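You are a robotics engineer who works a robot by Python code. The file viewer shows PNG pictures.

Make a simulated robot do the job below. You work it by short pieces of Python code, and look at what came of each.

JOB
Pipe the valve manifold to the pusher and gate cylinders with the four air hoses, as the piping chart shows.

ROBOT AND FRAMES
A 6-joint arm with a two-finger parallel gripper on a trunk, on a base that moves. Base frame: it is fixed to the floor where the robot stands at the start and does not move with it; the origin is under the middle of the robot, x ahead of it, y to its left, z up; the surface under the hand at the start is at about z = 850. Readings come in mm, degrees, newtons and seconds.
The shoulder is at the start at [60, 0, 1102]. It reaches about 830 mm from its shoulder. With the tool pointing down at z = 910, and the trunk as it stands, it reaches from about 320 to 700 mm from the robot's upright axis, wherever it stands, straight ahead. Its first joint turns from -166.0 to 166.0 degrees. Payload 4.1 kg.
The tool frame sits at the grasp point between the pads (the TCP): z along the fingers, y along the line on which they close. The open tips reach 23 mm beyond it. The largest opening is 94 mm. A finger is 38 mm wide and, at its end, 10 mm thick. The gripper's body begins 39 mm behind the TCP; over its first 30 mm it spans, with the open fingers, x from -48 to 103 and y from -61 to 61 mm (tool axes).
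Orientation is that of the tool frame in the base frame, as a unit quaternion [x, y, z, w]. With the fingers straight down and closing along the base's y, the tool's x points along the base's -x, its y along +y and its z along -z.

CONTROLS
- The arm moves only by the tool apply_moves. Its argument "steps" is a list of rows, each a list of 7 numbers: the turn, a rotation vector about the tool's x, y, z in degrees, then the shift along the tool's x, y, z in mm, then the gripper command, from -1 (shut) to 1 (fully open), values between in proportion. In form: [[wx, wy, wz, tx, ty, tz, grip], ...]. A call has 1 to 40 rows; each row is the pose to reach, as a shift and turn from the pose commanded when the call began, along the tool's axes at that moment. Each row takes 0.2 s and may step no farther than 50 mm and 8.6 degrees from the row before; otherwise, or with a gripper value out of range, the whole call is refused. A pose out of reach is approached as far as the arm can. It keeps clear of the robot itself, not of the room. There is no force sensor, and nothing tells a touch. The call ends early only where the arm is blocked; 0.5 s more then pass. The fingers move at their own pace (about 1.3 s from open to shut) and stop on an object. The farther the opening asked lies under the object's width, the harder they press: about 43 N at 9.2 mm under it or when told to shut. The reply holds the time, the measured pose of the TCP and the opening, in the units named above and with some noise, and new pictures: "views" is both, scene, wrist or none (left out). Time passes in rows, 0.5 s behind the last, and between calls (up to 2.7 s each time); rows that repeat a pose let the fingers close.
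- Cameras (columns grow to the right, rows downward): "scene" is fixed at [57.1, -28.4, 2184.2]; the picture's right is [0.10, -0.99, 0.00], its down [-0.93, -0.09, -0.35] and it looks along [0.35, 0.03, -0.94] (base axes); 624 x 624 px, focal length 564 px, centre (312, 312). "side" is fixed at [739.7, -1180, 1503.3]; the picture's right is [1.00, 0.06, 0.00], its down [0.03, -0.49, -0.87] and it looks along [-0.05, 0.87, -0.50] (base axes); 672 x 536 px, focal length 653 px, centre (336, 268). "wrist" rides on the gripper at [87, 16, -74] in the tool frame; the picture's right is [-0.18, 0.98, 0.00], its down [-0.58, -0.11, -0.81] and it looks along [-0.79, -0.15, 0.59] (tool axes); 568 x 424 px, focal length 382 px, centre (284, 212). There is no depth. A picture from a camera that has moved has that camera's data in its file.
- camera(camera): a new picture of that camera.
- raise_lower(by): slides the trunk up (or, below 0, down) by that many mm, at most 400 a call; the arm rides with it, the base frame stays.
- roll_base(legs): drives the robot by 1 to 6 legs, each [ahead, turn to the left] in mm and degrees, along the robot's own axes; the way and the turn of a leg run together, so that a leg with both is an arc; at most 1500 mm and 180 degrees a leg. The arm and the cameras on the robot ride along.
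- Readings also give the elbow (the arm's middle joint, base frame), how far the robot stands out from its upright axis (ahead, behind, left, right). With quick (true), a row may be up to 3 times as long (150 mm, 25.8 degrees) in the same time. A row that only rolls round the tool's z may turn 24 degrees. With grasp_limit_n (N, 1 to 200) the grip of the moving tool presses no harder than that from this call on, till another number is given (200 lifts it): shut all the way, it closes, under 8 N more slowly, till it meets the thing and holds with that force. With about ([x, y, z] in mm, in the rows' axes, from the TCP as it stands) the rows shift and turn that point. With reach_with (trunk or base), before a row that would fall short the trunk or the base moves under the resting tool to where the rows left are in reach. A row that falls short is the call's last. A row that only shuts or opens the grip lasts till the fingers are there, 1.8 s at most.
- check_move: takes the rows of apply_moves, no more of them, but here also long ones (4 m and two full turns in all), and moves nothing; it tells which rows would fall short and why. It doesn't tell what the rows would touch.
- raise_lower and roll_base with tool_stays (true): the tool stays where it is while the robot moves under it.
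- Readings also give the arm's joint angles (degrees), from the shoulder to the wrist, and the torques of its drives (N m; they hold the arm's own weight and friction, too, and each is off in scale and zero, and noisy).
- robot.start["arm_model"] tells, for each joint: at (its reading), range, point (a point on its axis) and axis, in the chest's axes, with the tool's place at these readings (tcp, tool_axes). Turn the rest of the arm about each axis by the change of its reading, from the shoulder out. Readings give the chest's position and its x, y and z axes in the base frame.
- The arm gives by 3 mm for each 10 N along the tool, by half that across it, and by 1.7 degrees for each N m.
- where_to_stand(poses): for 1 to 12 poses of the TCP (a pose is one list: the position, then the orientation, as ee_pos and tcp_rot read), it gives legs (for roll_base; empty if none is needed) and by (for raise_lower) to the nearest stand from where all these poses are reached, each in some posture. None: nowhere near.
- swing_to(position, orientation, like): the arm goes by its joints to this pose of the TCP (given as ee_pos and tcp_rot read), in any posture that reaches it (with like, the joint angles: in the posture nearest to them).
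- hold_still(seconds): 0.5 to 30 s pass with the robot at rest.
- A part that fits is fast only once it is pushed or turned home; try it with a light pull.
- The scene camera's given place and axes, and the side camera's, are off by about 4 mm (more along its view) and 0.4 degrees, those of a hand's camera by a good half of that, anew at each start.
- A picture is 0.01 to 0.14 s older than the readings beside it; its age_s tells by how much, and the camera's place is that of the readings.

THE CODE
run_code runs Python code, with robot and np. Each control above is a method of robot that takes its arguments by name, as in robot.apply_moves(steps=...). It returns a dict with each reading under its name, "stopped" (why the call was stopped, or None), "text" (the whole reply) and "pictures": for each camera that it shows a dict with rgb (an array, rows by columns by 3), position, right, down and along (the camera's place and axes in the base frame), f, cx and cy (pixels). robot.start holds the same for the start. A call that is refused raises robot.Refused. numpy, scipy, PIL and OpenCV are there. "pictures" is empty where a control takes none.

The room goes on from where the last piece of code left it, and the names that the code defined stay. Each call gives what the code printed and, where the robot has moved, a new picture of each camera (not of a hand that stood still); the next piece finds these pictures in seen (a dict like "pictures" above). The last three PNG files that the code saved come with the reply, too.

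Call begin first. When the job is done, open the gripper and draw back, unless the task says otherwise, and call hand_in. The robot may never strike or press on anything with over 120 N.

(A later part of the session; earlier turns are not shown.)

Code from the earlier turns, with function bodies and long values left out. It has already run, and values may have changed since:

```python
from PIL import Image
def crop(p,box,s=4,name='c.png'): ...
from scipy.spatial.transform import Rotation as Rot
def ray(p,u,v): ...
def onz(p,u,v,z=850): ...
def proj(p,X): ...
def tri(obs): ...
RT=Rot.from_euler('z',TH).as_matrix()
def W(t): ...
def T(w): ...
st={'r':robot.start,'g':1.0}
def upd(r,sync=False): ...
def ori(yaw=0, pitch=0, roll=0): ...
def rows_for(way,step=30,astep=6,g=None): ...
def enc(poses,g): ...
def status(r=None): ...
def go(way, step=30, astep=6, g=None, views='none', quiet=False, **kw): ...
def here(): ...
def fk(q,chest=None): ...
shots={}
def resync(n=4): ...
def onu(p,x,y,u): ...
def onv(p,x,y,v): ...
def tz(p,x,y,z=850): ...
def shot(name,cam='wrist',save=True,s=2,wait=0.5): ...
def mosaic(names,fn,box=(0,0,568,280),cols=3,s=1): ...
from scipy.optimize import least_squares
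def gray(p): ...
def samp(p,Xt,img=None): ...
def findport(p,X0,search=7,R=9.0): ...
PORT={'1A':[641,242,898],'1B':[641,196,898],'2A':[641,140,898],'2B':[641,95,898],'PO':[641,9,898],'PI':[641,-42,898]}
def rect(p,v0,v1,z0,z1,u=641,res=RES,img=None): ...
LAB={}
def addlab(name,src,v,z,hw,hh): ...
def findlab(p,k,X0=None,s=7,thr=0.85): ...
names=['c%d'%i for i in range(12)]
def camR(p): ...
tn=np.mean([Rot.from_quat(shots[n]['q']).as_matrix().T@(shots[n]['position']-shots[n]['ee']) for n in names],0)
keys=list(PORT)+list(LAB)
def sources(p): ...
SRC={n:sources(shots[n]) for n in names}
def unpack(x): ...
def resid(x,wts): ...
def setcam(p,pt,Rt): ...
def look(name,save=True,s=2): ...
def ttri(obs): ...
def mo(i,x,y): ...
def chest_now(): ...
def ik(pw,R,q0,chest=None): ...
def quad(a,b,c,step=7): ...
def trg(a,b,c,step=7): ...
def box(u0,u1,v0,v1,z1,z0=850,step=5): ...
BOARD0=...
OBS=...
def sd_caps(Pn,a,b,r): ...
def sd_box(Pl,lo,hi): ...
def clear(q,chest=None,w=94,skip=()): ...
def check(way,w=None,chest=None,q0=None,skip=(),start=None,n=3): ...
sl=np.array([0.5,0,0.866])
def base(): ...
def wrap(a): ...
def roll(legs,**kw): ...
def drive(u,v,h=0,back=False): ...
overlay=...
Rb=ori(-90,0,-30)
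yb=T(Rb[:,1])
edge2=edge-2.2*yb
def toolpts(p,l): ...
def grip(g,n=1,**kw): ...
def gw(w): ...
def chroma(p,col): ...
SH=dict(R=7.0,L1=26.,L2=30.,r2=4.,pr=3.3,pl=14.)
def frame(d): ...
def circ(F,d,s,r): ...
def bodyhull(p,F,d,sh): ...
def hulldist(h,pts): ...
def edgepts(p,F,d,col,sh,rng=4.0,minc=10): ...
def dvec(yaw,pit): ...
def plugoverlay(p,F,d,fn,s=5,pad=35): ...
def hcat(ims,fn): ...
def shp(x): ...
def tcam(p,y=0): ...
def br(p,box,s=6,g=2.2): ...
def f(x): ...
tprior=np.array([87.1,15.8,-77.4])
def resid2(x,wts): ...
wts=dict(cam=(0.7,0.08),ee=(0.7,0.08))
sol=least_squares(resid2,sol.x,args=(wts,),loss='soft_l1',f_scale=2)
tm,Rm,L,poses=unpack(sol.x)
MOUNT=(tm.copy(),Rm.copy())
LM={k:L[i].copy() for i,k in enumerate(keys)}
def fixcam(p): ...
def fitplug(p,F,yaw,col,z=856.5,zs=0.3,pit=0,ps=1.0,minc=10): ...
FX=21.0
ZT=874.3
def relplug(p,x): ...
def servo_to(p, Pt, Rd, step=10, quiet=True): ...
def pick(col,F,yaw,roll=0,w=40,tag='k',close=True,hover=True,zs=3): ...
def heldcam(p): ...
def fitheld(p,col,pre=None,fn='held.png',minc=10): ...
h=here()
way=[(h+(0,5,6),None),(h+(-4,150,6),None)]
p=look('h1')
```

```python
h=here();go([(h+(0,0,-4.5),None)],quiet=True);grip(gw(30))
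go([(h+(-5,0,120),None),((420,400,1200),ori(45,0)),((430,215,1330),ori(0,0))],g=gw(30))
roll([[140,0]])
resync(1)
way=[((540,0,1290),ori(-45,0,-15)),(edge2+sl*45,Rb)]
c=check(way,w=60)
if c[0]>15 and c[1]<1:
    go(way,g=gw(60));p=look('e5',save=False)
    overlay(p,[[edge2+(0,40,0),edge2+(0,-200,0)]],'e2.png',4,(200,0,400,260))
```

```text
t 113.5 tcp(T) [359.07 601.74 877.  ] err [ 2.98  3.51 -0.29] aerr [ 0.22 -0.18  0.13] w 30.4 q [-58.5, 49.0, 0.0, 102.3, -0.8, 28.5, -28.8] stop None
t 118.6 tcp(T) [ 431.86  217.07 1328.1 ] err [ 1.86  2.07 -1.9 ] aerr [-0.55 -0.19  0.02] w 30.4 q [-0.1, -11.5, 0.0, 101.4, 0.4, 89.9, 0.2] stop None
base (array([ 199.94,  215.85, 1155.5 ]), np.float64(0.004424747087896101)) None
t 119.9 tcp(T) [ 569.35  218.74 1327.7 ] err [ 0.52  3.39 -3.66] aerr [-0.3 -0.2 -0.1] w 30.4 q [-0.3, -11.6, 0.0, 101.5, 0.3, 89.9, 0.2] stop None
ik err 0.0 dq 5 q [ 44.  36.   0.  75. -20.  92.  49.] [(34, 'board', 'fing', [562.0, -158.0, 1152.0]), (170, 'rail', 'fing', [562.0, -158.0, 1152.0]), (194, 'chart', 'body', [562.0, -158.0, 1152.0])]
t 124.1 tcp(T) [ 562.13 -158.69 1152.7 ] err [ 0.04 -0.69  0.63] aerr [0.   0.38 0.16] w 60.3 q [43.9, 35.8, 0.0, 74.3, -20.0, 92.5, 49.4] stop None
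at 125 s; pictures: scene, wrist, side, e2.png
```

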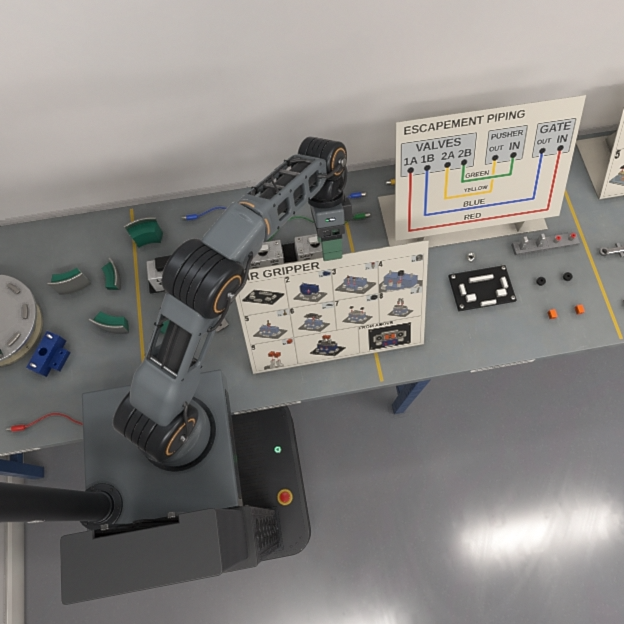

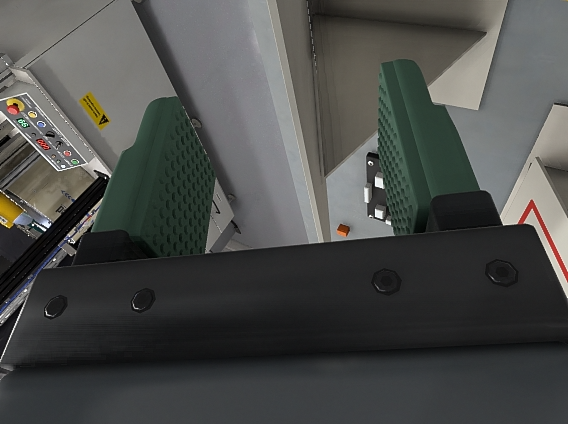

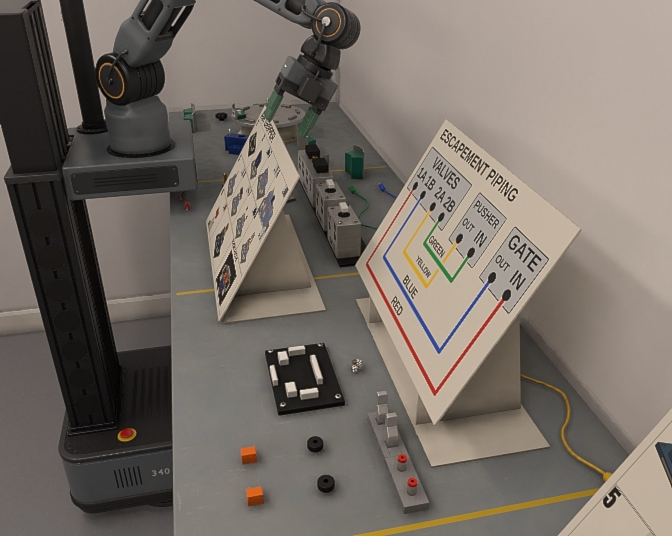

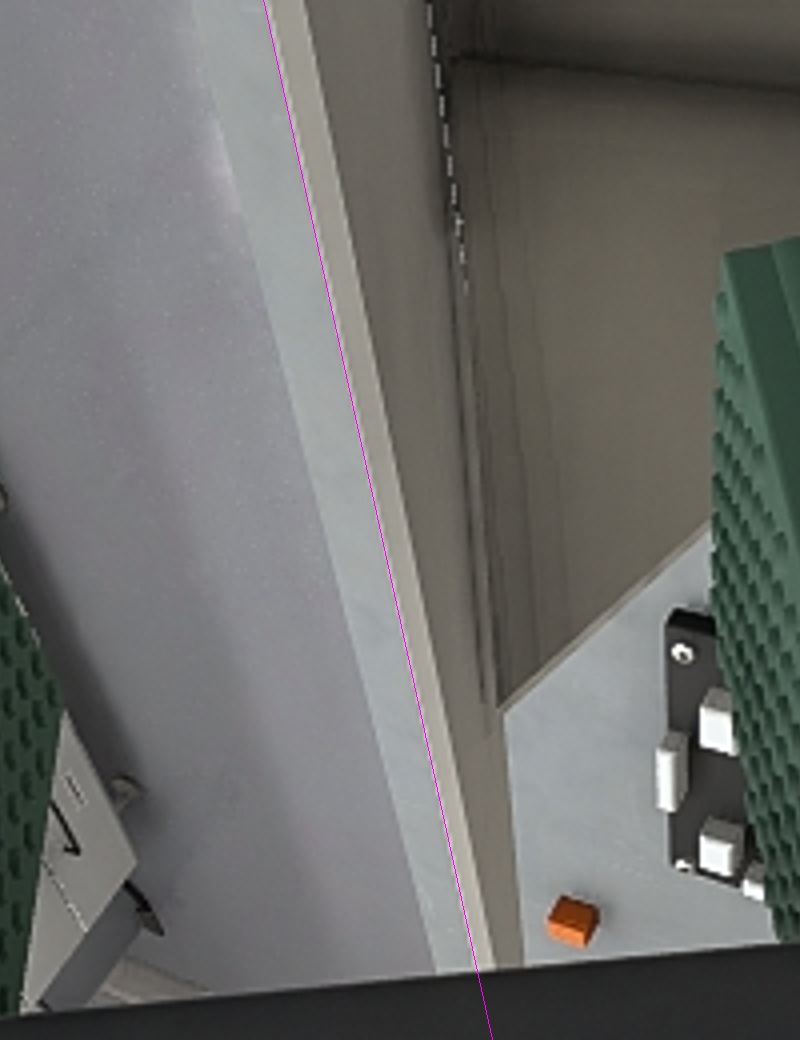

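```python
edge3=edge2+1.7*yb
servo_to(p,edge3-sl*8,Rb,step=15,quiet=False)
grip(gw(14));grip(-1,2)
hb=here();HB=T(fixcam(shot('tmp',save=False))['tool'][0]);print(HB)
go([(hb+(0,0,6),None)],step=2)
go([(hb+(-82,0,6),None)],step=7)
go([(hb+(-82,0,0),None)],step=1.5);print(st['r']['joint torques'])
p=look('e6',save=False);print(T(p['tool'][0])-HB)
grip(gw(30));grip(gw(60))
go([(here()+sl*70,None)])
OBS['board']=BOARD0+[-82,0,1]
```

```text
t 125.8 tcp(T) [ 535.84 -157.5  1105.6 ] err [-0.69  0.21  0.25] aerr [-0.29 -0.15  0.29] w 60.3 q [45.8, 35.0, 0.0, 83.7, -21.3, 83.5, 51.0] stop None
t 126.9 tcp(T) [ 535.89 -157.72 1105.4 ] err [-0.65 -0.01  0.05] aerr [-0.29 -0.15  0.29] w 14.1 q [45.8, 35.0, 0.0, 83.7, -21.3, 83.5, 51.0] stop None
t 128.1 tcp(T) [ 536.1  -159.13 1106.5 ] err [-0.43 -1.42  1.15] aerr [-0.2  -0.08  0.17] w 2.7 q [45.8, 35.1, 0.0, 83.7, -21.2, 83.5, 50.9] stop None
[ 536.1  -159.02 1106.06]
t 129.7 tcp(T) [ 535.91 -158.35 1111.1 ] err [-0.63 -0.64 -0.25] aerr [-0.29 -0.01  0.16] w 2.7 q [45.7, 34.6, 0.0, 83.4, -21.1, 84.1, 50.7] stop None
t 132.7 tcp(T) [ 453.88 -157.82 1110.8 ] err [-0.66 -0.11 -0.55] aerr [-0.14  0.01  0.15] w 2.7 q [52.8, 25.7, 0.0, 97.8, -24.3, 77.0, 47.1] stop None
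t 133.8 tcp(T) [ 455.63 -157.18 1105.3 ] err [ 1.09  0.53 -0.05] aerr [-0.14  0.01  0.15] w 2.7 q [52.7, 26.1, 0.0, 98.3, -24.3, 76.1, 47.6] stop None
[0.1, -20.62, 0.58, -4.82, -0.54, 1.12, 0.09]
[-80.57   1.47  -0.94]
t 135.3 tcp(T) [ 454.28 -156.79 1106.4 ] err [-0.26  0.92  1.05] aerr [-0.14  0.01  0.15] w 29.5 q [52.8, 26.0, 0.0, 98.4, -24.4, 76.1, 47.6] stop None
t 136.3 tcp(T) [ 454.25 -156.89 1106.3 ] err [-0.29  0.82  0.95] aerr [-0.14  0.01  0.15] w 60.0 q [52.8, 26.0, 0.0, 98.4, -24.4, 76.1, 47.6] stop None
t 137.4 tcp(T) [ 490.87 -157.61 1166.1 ] err [1.33 0.1  0.13] aerr [-0.12 -0.02  0.06] w 60.0 q [49.5, 25.7, 0.0, 87.9, -22.5, 87.2, 45.9] stop None
at 137 s; pictures: scene, wrist, side
```

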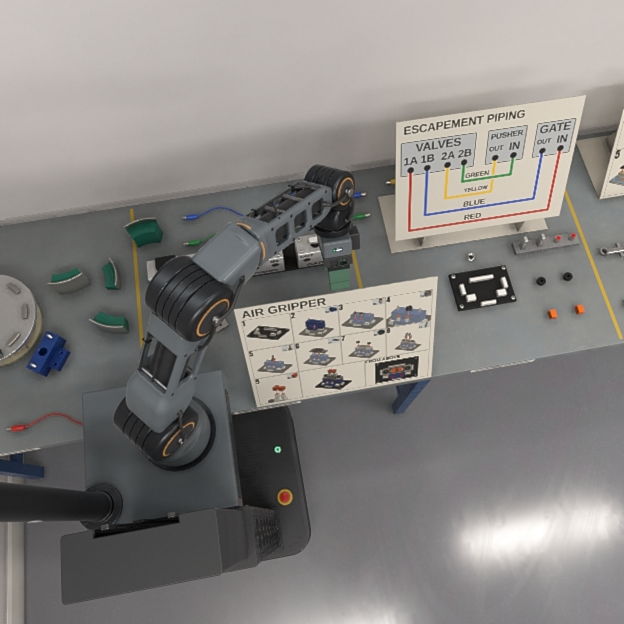

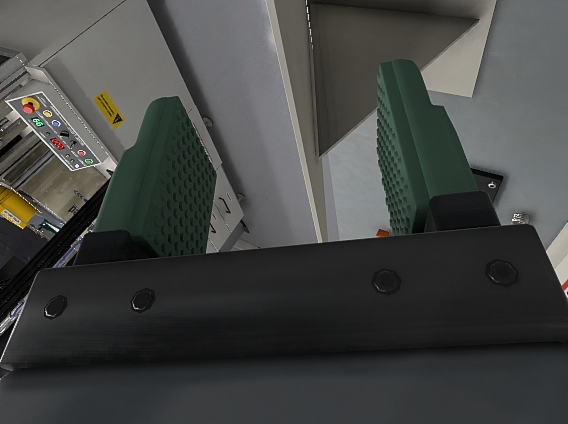

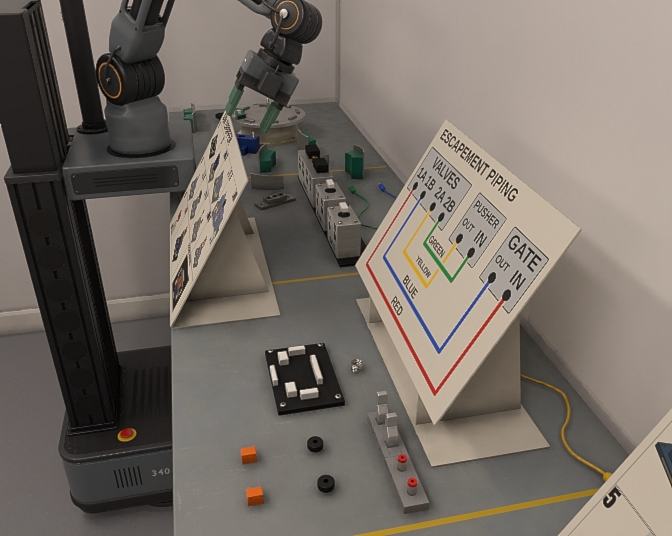

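```python
way=[((620,-120,1200),ori(-60,0,0)),((640,-100,1080),ori(-30,0)),((620,-100,1000),ori(0,0)),((600,-110,965),ori(0,0))]
c=check(way,w=94)
vs=[((600,-110,965),(0,0,0)),((600,-165,965),(0,0,0)),((600,-40,965),(0,0,0)),((590,-90,960),(-25,0,0)),((600,20,965),(0,0,0))]
c2=check(way+[(a,ori(*b)) for a,b in vs],w=94)
if c2[0]>12 and c2[1]<1:
    go(way,g=1)
    for i,(pp,o) in enumerate(vs):
        go([(pp,ori(*o))],quiet=True);look('d%d'%i,save=False)
    mosaic(['d%d'%i for i in range(5)],'m.png',cols=2,s=1.5)
```

```text
ik err 0.0 dq 8 q [ 44.  39.   0. 101.  -0.  40. -44.] [(22, 'board', 'cam', [610.0, -105.0, 983.0]), (25, 'rail', 'fing', [600.0, -110.0, 965.0]), (163, 'gray', 'fing', [600.0, -110.0, 965.0])]
ik err 0.0 dq 8 q [ 30.  29.   0. 119.  -0.  32. -30.] [(11, 'rail', 'fing', [590.0, -90.0, 960.0]), (21, 'board', 'cam', [598.0, -52.0, 964.0]), (76, 'gray', 'fing', [600.0, 20.0, 965.0])]
at 137 s; pictures: none, as the robot has not moved
```

```python
vs[3]=((585,-90,972),(-25,0,0))
c2=check(way+[(a,ori(*b)) for a,b in vs],w=94)
if c2[0]>10 and c2[1]<1:
    go(way,g=1)
    for i,(pp,o) in enumerate(vs):
        go([(pp,ori(*o))],quiet=True);look('d%d'%i,save=False)
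    mosaic(['d%d'%i for i in range(5)],'m.png',cols=2,s=1.5)
    ims=[np.nan_to_num(rect(shots[n],-220,100,850,950,u=642.3)) for n in ['d0','d1','d2']]
    Image.fromarray(np.clip(np.vstack(ims)*1.5,0,255).astype(np.uint8)).save('a.png')
```

```text
ik err 0.0 dq 8 q [ 30.  29.   0. 119.  -0.  32. -30.] [(14, 'board', 'cam', [589.0, -78.0, 970.0]), (22, 'rail', 'fing', [589.0, -78.0, 970.0]), (76, 'gray', 'fing', [600.0, 20.0, 965.0])]
t 141.9 tcp(T) [ 601.08 -109.94  966.9 ] err [1.08 0.06 1.9 ] aerr [ 0.03 -0.23  0.13] w 93.5 q [43.8, 38.8, 0.0, 100.5, 0.2, 40.6, -43.8] stop None
at 150 s; pictures: scene, wrist, side, m.png, a.png
```

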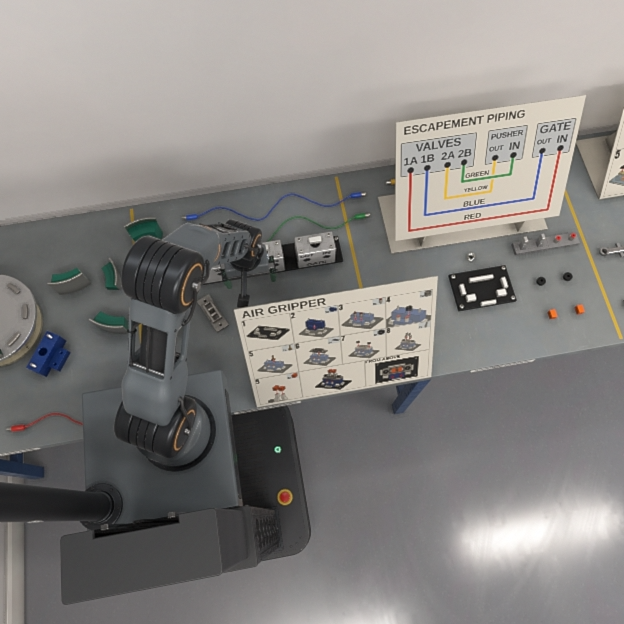

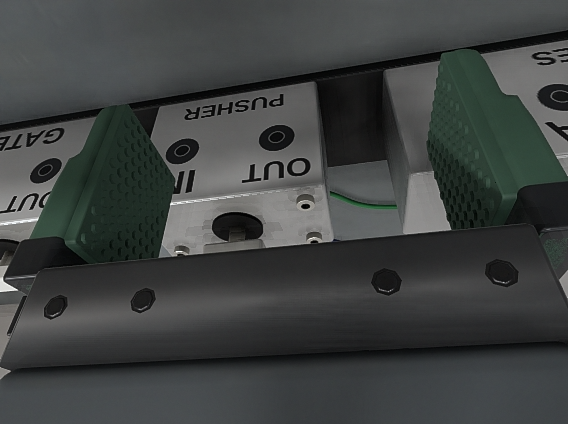

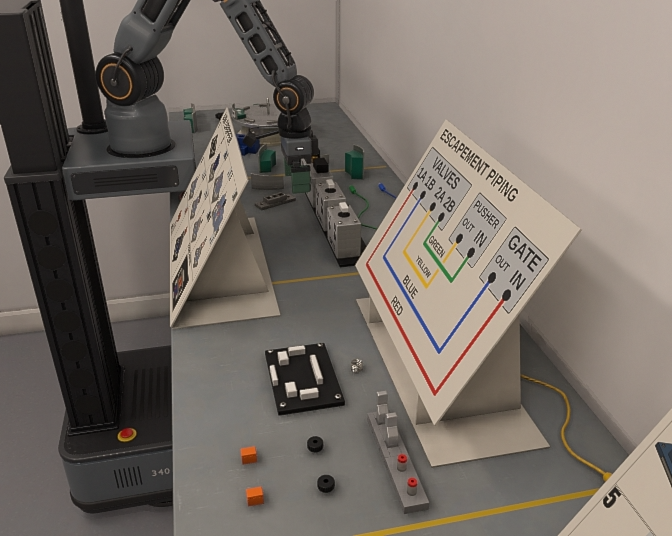

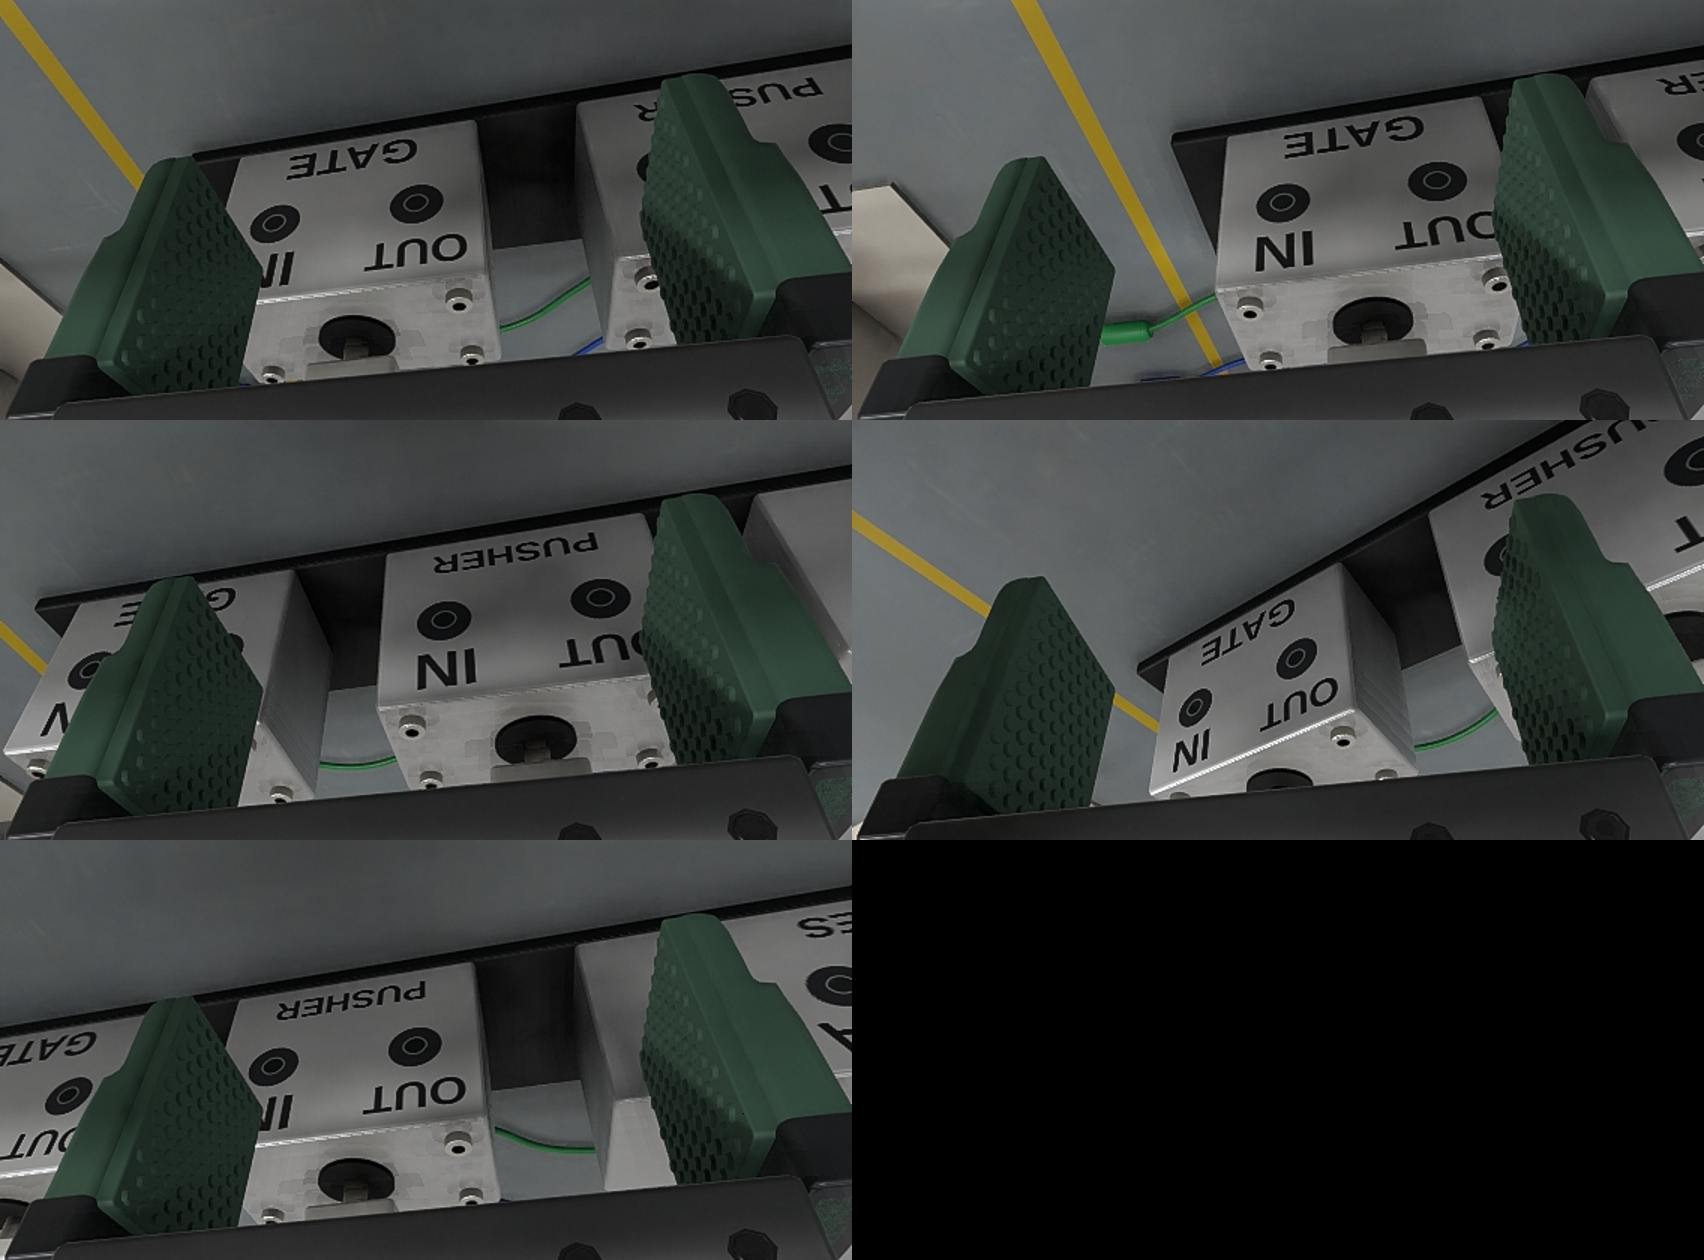

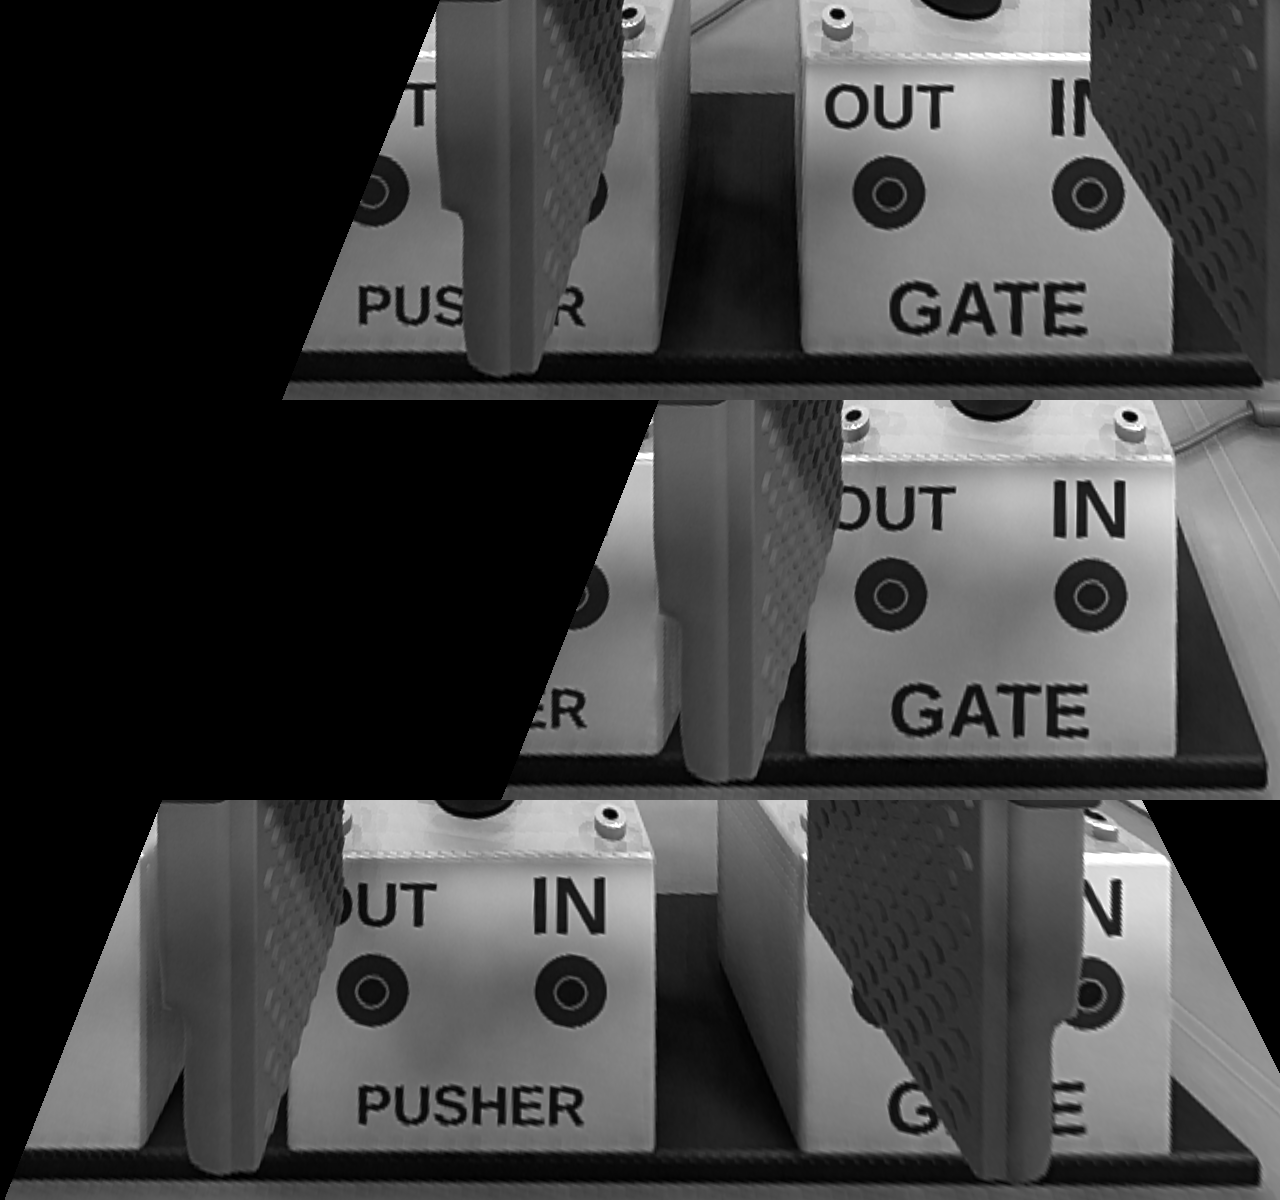

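```python
def addlab2(name,src,v,z,hw,hh,u=642.3):
    LAB[name]=dict(X=np.array([u,v,z]),hw=hw,hh=hh,t=rect(shots[src],v-hw,v+hw,z-hh,z+hh,u=u).astype(np.float32))
addlab2('lPUS','d2',100-412/4,950-305/4,14,7)
addlab2('lOUTp','d4',7,923,17,7)
addlab2('lOUTg','d0',100-889/4,950-107/4,17,7)
addlab2('lINg','d1',100-1090/4,950-109/4,11,9)
addlab2('lGA','d1',100-941/4,950-310/4,14,8)
addlab2('lTE','d1',100-1042/4,950-310/4,14,8)
PORT.update(GO=[642.2,-123,901],GI=[642.1,-173,901])
for k in LM:
    if k in PORT: PORT[k]=list(LM[k])
def lmpos(k): return LM[k] if k in LM else np.array(PORT[k] if k in PORT else LAB[k]['X'],float)
dn=['d%d'%i for i in range(5)]
obs=[]
allv=names+dn
for n in allv:
    for k in list(PORT)+list(LAB):
        X=lmpos(k)
        f=findport(shots[n],X,search=4) if k in PORT else findlab(shots[n],k,X,s=4,thr=0.92)
        if f and (k not in PORT or (f['n']>=42 and abs(f['R']-9)<0.3)): obs.append((n,k,f['uv']))
print(len(obs),[(n,k) for n,k,_ in obs if n in dn])
keys=list(PORT)+list(LAB);names_c=names;names=allv
X0=np.array([lmpos(k) for k in keys])
SRC={n:sources(shots[n+'_raw']) for n in names}
sol=least_squares(resid2,np.r_[sol.x[:8],np.zeros(2*len(keys)+6*len(names))],args=(wts,),loss='soft_l1',f_scale=2)
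tm,Rm,L,poses=unpack(sol.x);print(tm,sol.x[:8],'px',resid(sol.x,wts)[:2*len(obs)].std()*0.15);MOUNT=(tm.copy(),Rm.copy()); LM={k:L[i].copy() for i,k in enumerate(keys)};print(LM)
for s in ['cam','ee','fk']:
    E=np.array([np.r_[T(poses[n][0]-SRC[n][s][0]),T(Rot.from_matrix(poses[n][1]@SRC[n][s][1].T).as_rotvec()*57.3)] for n in dn]);print(s,E.mean(0),E.std(0))
for n in names: shots[n]=setcam(shots[n+'_raw'],*poses[n])
print('rod',ttri([(shots['d0'],310/1.5,364/1.5),(shots['d1'],(1331-852)/1.5,342/1.5)]))
```

```text
144 [('d0', 'GO'), ('d0', 'GI'), ('d0', 'lOUTg'), ('d0', 'lGA'), ('d0', 'lTE'), ('d1', 'GO'), ('d1', 'GI'), ('d1', 'lINg'), ('d1', 'lGA'), ('d1', 'lTE'), ('d2', 'PO'), ('d2', 'PI'), ('d2', 'lIN'), ('d2', 'lHER'), ('d2', 'lPUS'), ('d3', 'GO'), ('d3', 'GI'), ('d3', 'lHER'), ('d3', 'lOUTg'), ('d3', 'lINg'), ('d3', 'lGA'), ('d3', 'lTE'), ('d4', 'PO'), ('d4', 'PI'), ('d4', 'GO'), ('d4', 'lHER'), ('d4', 'lPUS'), ('d4', 'lOUTp'), ('d4', 'lGA')]
[ 87.07  15.72 -77.34] [-0.03  0.69 -2.96 -0.22 -0.11 -0.1   1.75  0.08] px 0.031436743100503615
{'1A': array([642.88, 237.59, 900.27]), '1B': array([642.82, 192.39, 900.32]), '2A': array([642.74, 137.24, 900.42]), '2B': array([642.67,  92.18, 900.48]), 'PO': array([642.55,   7.22, 900.69]), 'PI': array([642.48, -42.77, 900.72]), 'GO': array([ 642.36, -122.49,  900.73]), 'GI': array([ 642.29, -172.46,  900.73]), 'lA': array([642.87, 231.03, 921.41]), 'l1B': array([642.82, 192.63, 921.61]), 'l2A': array([642.74, 137.3 , 921.87]), 'l2B': array([642.67,  92.38, 922.04]), 'lVAL': array([642.8 , 180.62, 871.55]), 'lVES': array([642.75, 150.36, 871.67]), 'lIN': array([642.48, -42.43, 922.33]), 'lHER': array([642.49, -32.31, 871.54]), 'lPUS': array([642.53,  -2.8 , 871.63]), 'lOUTp': array([642.55,   7.03, 922.56]), 'lOUTg': array([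 642.36, -122.56,  922.16]), 'lINg': array([ 642.29, -172.35,  922.14]), 'lGA': array([ 642.34, -135.11,  871.73]), 'lTE': array([ 642.31, -160.38,  871.83])}
cam [-0.31 -0.2   0.03 -0.01 -0.    0.01] [0.64 0.21 0.43 0.03 0.03 0.02]
ee [ 0.06  0.01 -0.11 -0.    0.01 -0.  ] [0.67 0.47 0.53 0.04 0.04 0.04]
fk [-1.48 -0.77 -0.43  0.   -0.02 -0.06] [0.17 0.27 0.17 0.02 0.09 0.04]
rod (array([ 660.94, -160.88,  946.52]), [[-0.2, -1.9], [0.3, 2.0]])
at 150 s; pictures: none, as the robot has not moved
```

```python
e1=shots['e1']
print('machine',[tz(e1,x/2,y/2,0) for x,y in[(275,5),(395,255),(465,402),(475,465)]])
way=[((605,150,990),ori(0,0)),((590,200,1200),ori(0,0)),((560,215,1330),ori(0,0))]
check(way);go(way)
roll([[-200,0]])
roll([[0,-90]])
go([(here()+(0,0,-30),ori(-90,10))]);look('f1')
```

```text
machine [array([-1070.2 ,  -803.34,     0.  ]), array([-1069.8, -1593. ,     0. ]), array([-1072.87, -2373.43,     0.  ]), array([-1218.86, -2931.34,     0.  ])]
ik err 0.0 dq 4 q [  0. -14.   0. 103.   0.  91.  -0.] [(20, 'board', 'cam', [602.0, 63.0, 973.0]), (26, 'rail', 'fing', [601.0, 42.0, 969.0]), (78, 'gray', 'fing', [601.0, 42.0, 969.0])]
t 153.8 tcp(T) [ 559.58  212.6  1330.7 ] err [-0.42 -2.4   0.7 ] aerr [0.1  0.13 0.26] w 93.5 q [0.4, -13.3, 0.0, 102.4, 0.0, 91.0, -0.2] stop None
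base (array([   2.18,  215.86, 1154.6 ]), np.float64(0.06974814407079831)) None
t 155.4 tcp(T) [ 361.12  213.43 1330.8 ] err [ 0.6  -1.43  1.14] aerr [0.08 0.2  0.2 ] w 93.5 q [0.4, -13.2, 0.0, 102.5, 0.0, 90.9, -0.3] stop None
base (array([   0.81,  215.42, 1155.5 ]), np.float64(-90.24585691799003)) None
t 159.9 tcp(T) [  -3.74 -143.63 1330.9 ] err [-1.57 -0.88  0.11] aerr [0.07 0.09 0.07] w 93.5 q [0.5, -13.2, 0.0, 102.5, 0.0, 90.9, -0.3] stop None
t 160.7 tcp(T) [  -0.69 -143.16 1301.5 ] err [ 1.48 -0.4   0.71] aerr [0.2  0.11 0.48] w 93.5 q [0.3, -19.6, 0.0, 113.3, -0.1, 76.4, -0.1] stop None
at 161 s; pictures: scene, wrist, side, f1.png
```

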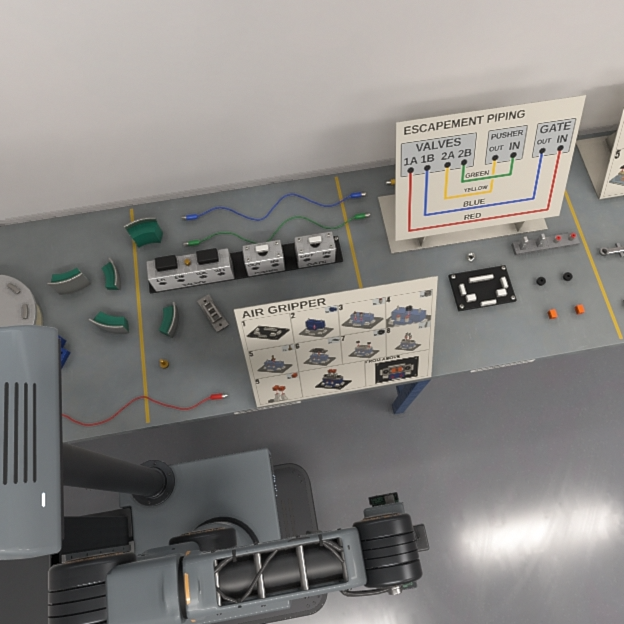

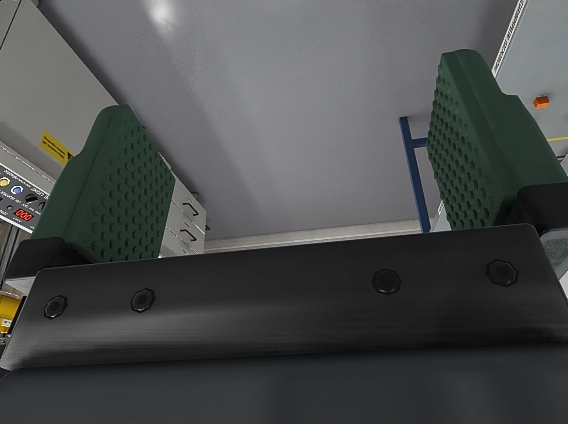

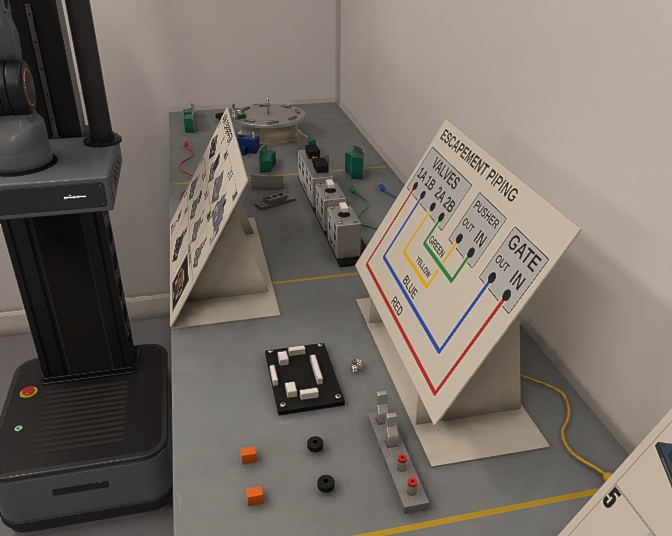

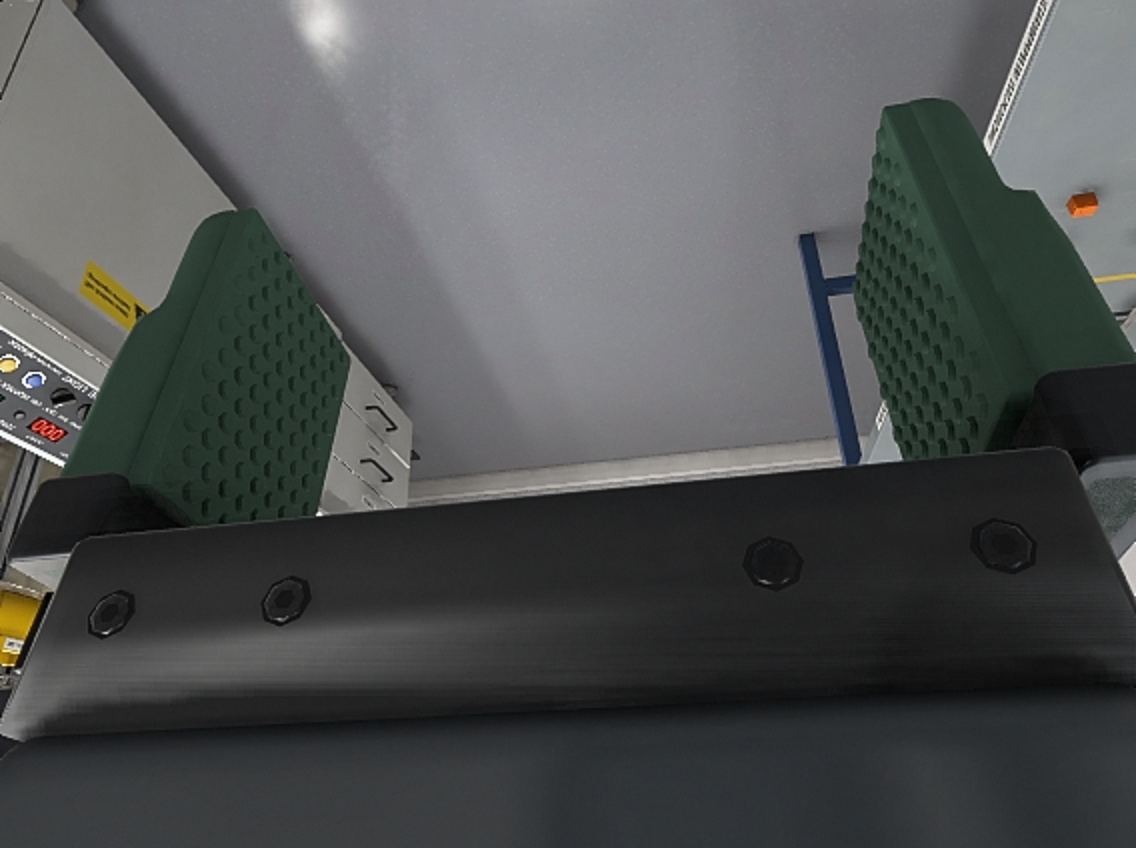

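```python
go([(here()+(0,0,30),ori(-90,0))],quiet=True)
roll([[1110,0],[0,90]])
b,hd=base();roll([[170-b[0],0]])
resync(1)
go([((500,-900,1290),ori(0,0))],g=gw(13))
p=shot('s5','side',save=False);p['tool']=fixcam(shot('tmp',save=False,wait=0))['tool']
def boxlines(p,lo,hi,ys):
    return [toolpts(p,[(lo[0],y,lo[2]),(hi[0],y,lo[2]),(hi[0],y,hi[2]),(lo[0],y,hi[2]),(lo[0],y,lo[2])]) for y in ys]
overlay(p,boxlines(p,(-48,0,-69),(48,0,-39),(-50,))+boxlines(p,(-19,0,-39),(19,0,23),(-17,))+boxlines(p,(70,0,-125),(128,0,-52),(16,)),'a.png',2)
```

```text
base (array([   1.03, -898.7 , 1155.1 ]), np.float64(0.2657049491215772)) None
t 171.3 tcp(T) [ 358.81 -898.61 1330.5 ] err [-0.49  0.18  0.1 ] aerr [ 0.1   0.13 -0.22] w 93.5 q [0.3, -13.5, 0.0, 102.7, 0.0, 90.9, -0.7] stop None
base (array([ 173.06, -898.09, 1155.2 ]), np.float64(0.19488624159422263)) None
t 173.1 tcp(T) [ 530.14 -898.64 1330.4 ] err [-1.25 -0.01  0.08] aerr [ 0.1   0.11 -0.04] w 93.5 q [0.3, -13.5, 0.0, 102.7, 0.0, 90.9, -0.7] stop None
t 174.9 tcp(T) [ 499.56 -900.06 1288.7 ] err [-0.44 -0.06 -1.3 ] aerr [-0.  -0.  -0.1] w 12.4 q [0.5, -19.6, 0.0, 114.9, 0.0, 84.7, -0.5] stop None
at 175 s; pictures: scene, wrist, side, a.png
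```

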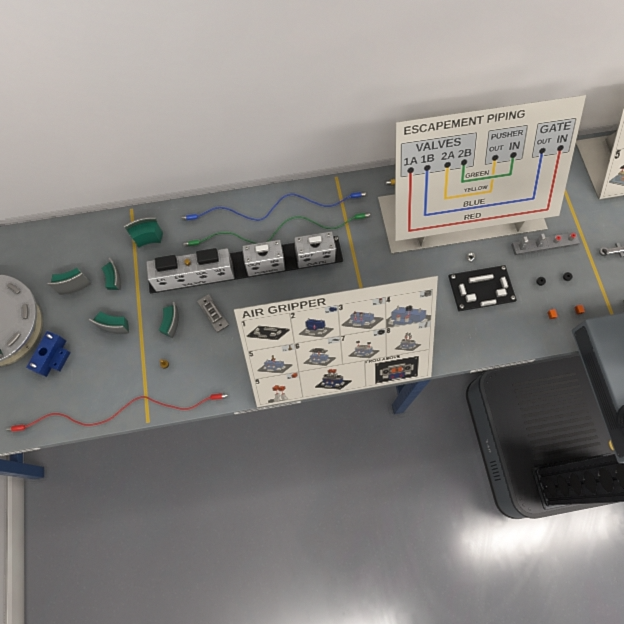

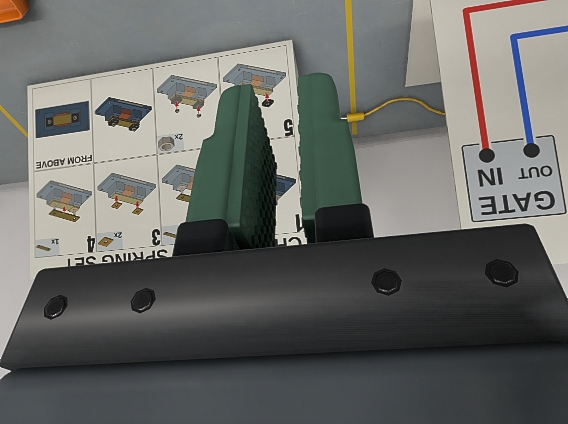

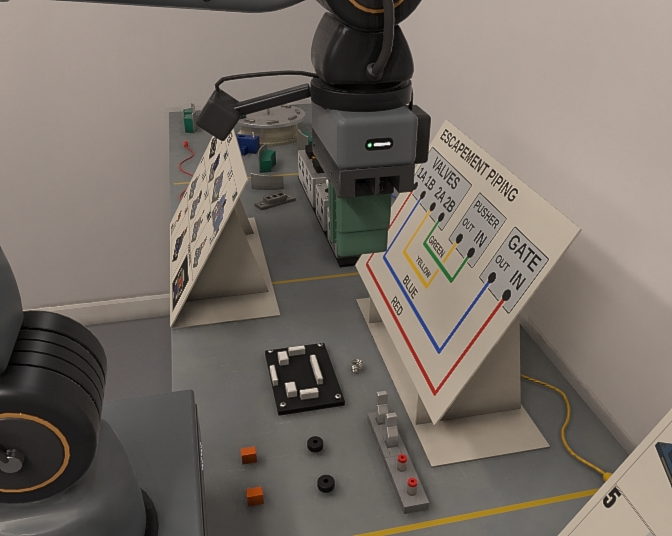

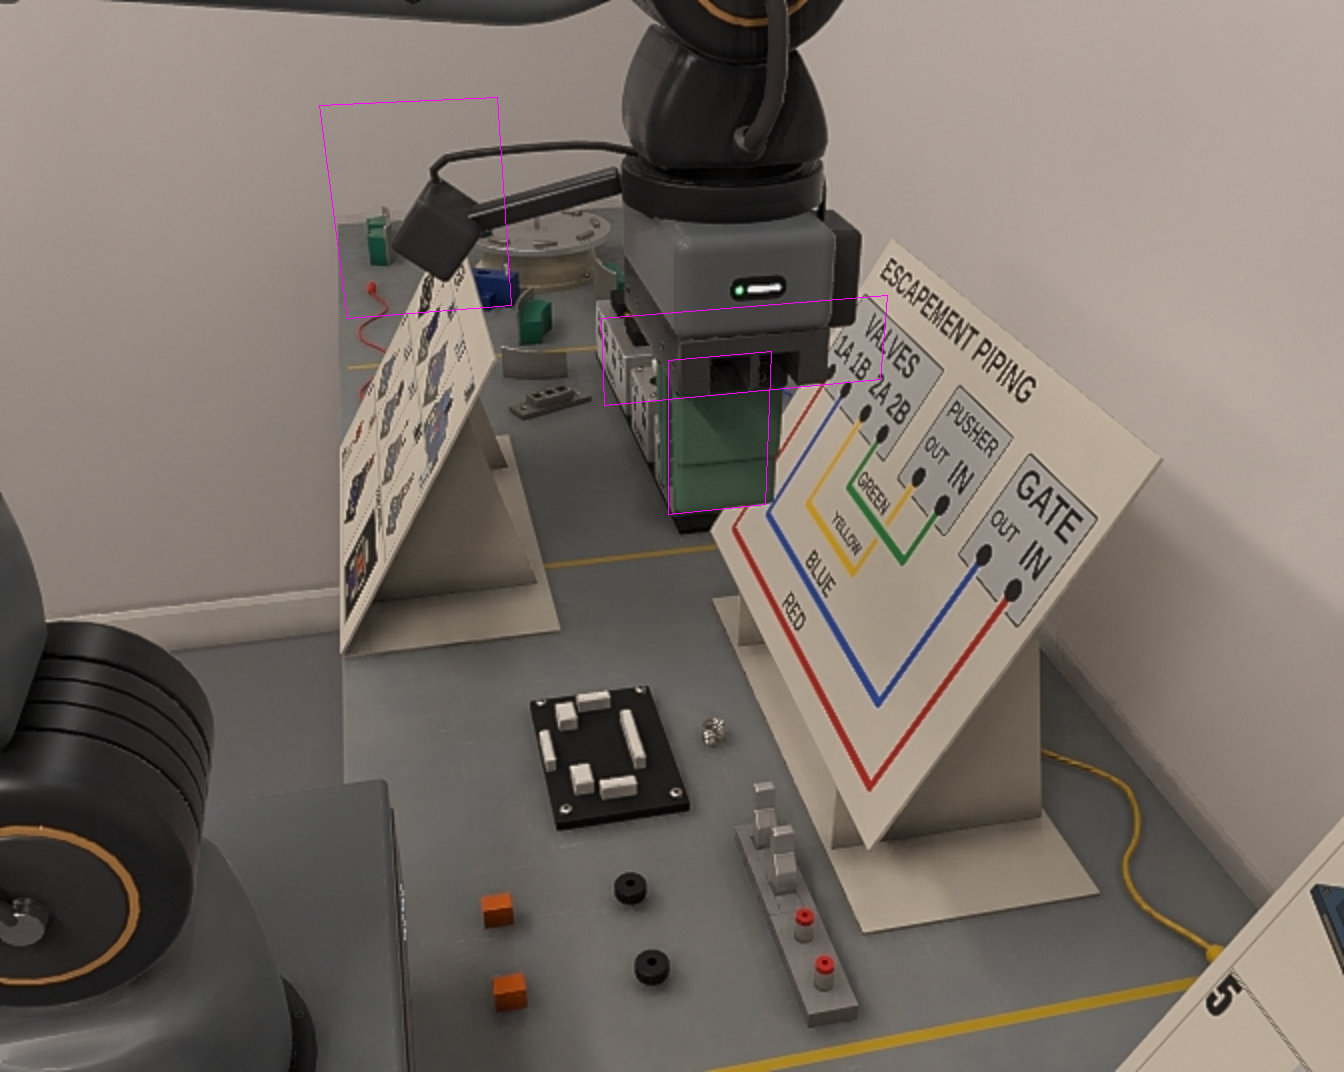

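```python
def clear(q,chest=None,w=94,skip=()):
    tcp,Rt,pts,Rs=fk(q,chest);tcp=T(tcp);pts=T(pts);Rt=RT.T@Rt;out=[]
    for n,Pn in OBS.items():
        if n in skip: continue
        Pl=(Pn-tcp)@Rt;h=w/2
        d=dict(upper=sd_caps(Pn,pts[1],pts[3],62),elbow=sd_caps(Pn,pts[3],pts[4],58),fore=sd_caps(Pn,pts[4],pts[5],46),wrist=np.minimum(sd_caps(Pn,pts[5],tcp-Rt[:,2]*120,40),sd_caps(Pn,pts[5],pts[5],54)),
          body=np.minimum(sd_box(Pl,(-29,-62,-100),(29,62,-39)),sd_box(Pl,(-48,-40,-100),(-28,40,-53))),cam=sd_box(Pl,(76,-5,-108),(112,37,-60)),brk=sd_box(Pl,(28,0,-114),(95,30,-78)),
          fing=np.minimum(sd_box(Pl,(-19,h,-39),(19,h+14,23)),sd_box(Pl,(-19,-h-14,-39),(19,-h,23))))
        k=min(d,key=lambda k:d[k].min());out.append((round(float(d[k].min())),n,k))
    return sorted(out)
go([((540,-880,1300),ori(0,0))],g=1);look('y0')
b,hd=base();roll([[300-b[0],0]])
go([((700,-870,1290),ori(0,-15))]);look('y1')
```

```text
t 176.7 tcp(T) [ 540.31 -879.5  1298.4 ] err [ 0.31  0.5  -1.6 ] aerr [-0.03  0.23 -0.1 ] w 92.2 q [-3.2, -12.0, 0.0, 106.8, 0.2, 85.3, 3.3] stop None
base (array([ 304.55, -896.99, 1153.2 ]), np.float64(0.07525383463606444)) None
t 178.8 tcp(T) [ 673.9  -880.15 1297.6 ] err [-0.9   0.21 -0.43] aerr [-0.11 -0.04 -0.1 ] w 93.4 q [-3.1, -12.1, 0.0, 106.8, 0.2, 85.2, 3.2] stop None
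t 179.8 tcp(T) [ 698.57 -869.22 1292.4 ] err [-1.43  0.78  2.4 ] aerr [-0.13  0.06 -0.13] w 93.4 q [-4.0, 1.2, 0.0, 95.7, 1.4, 98.2, 4.2] stop None
at 180 s; pictures: scene, wrist, side, y0.png, y1.png
```

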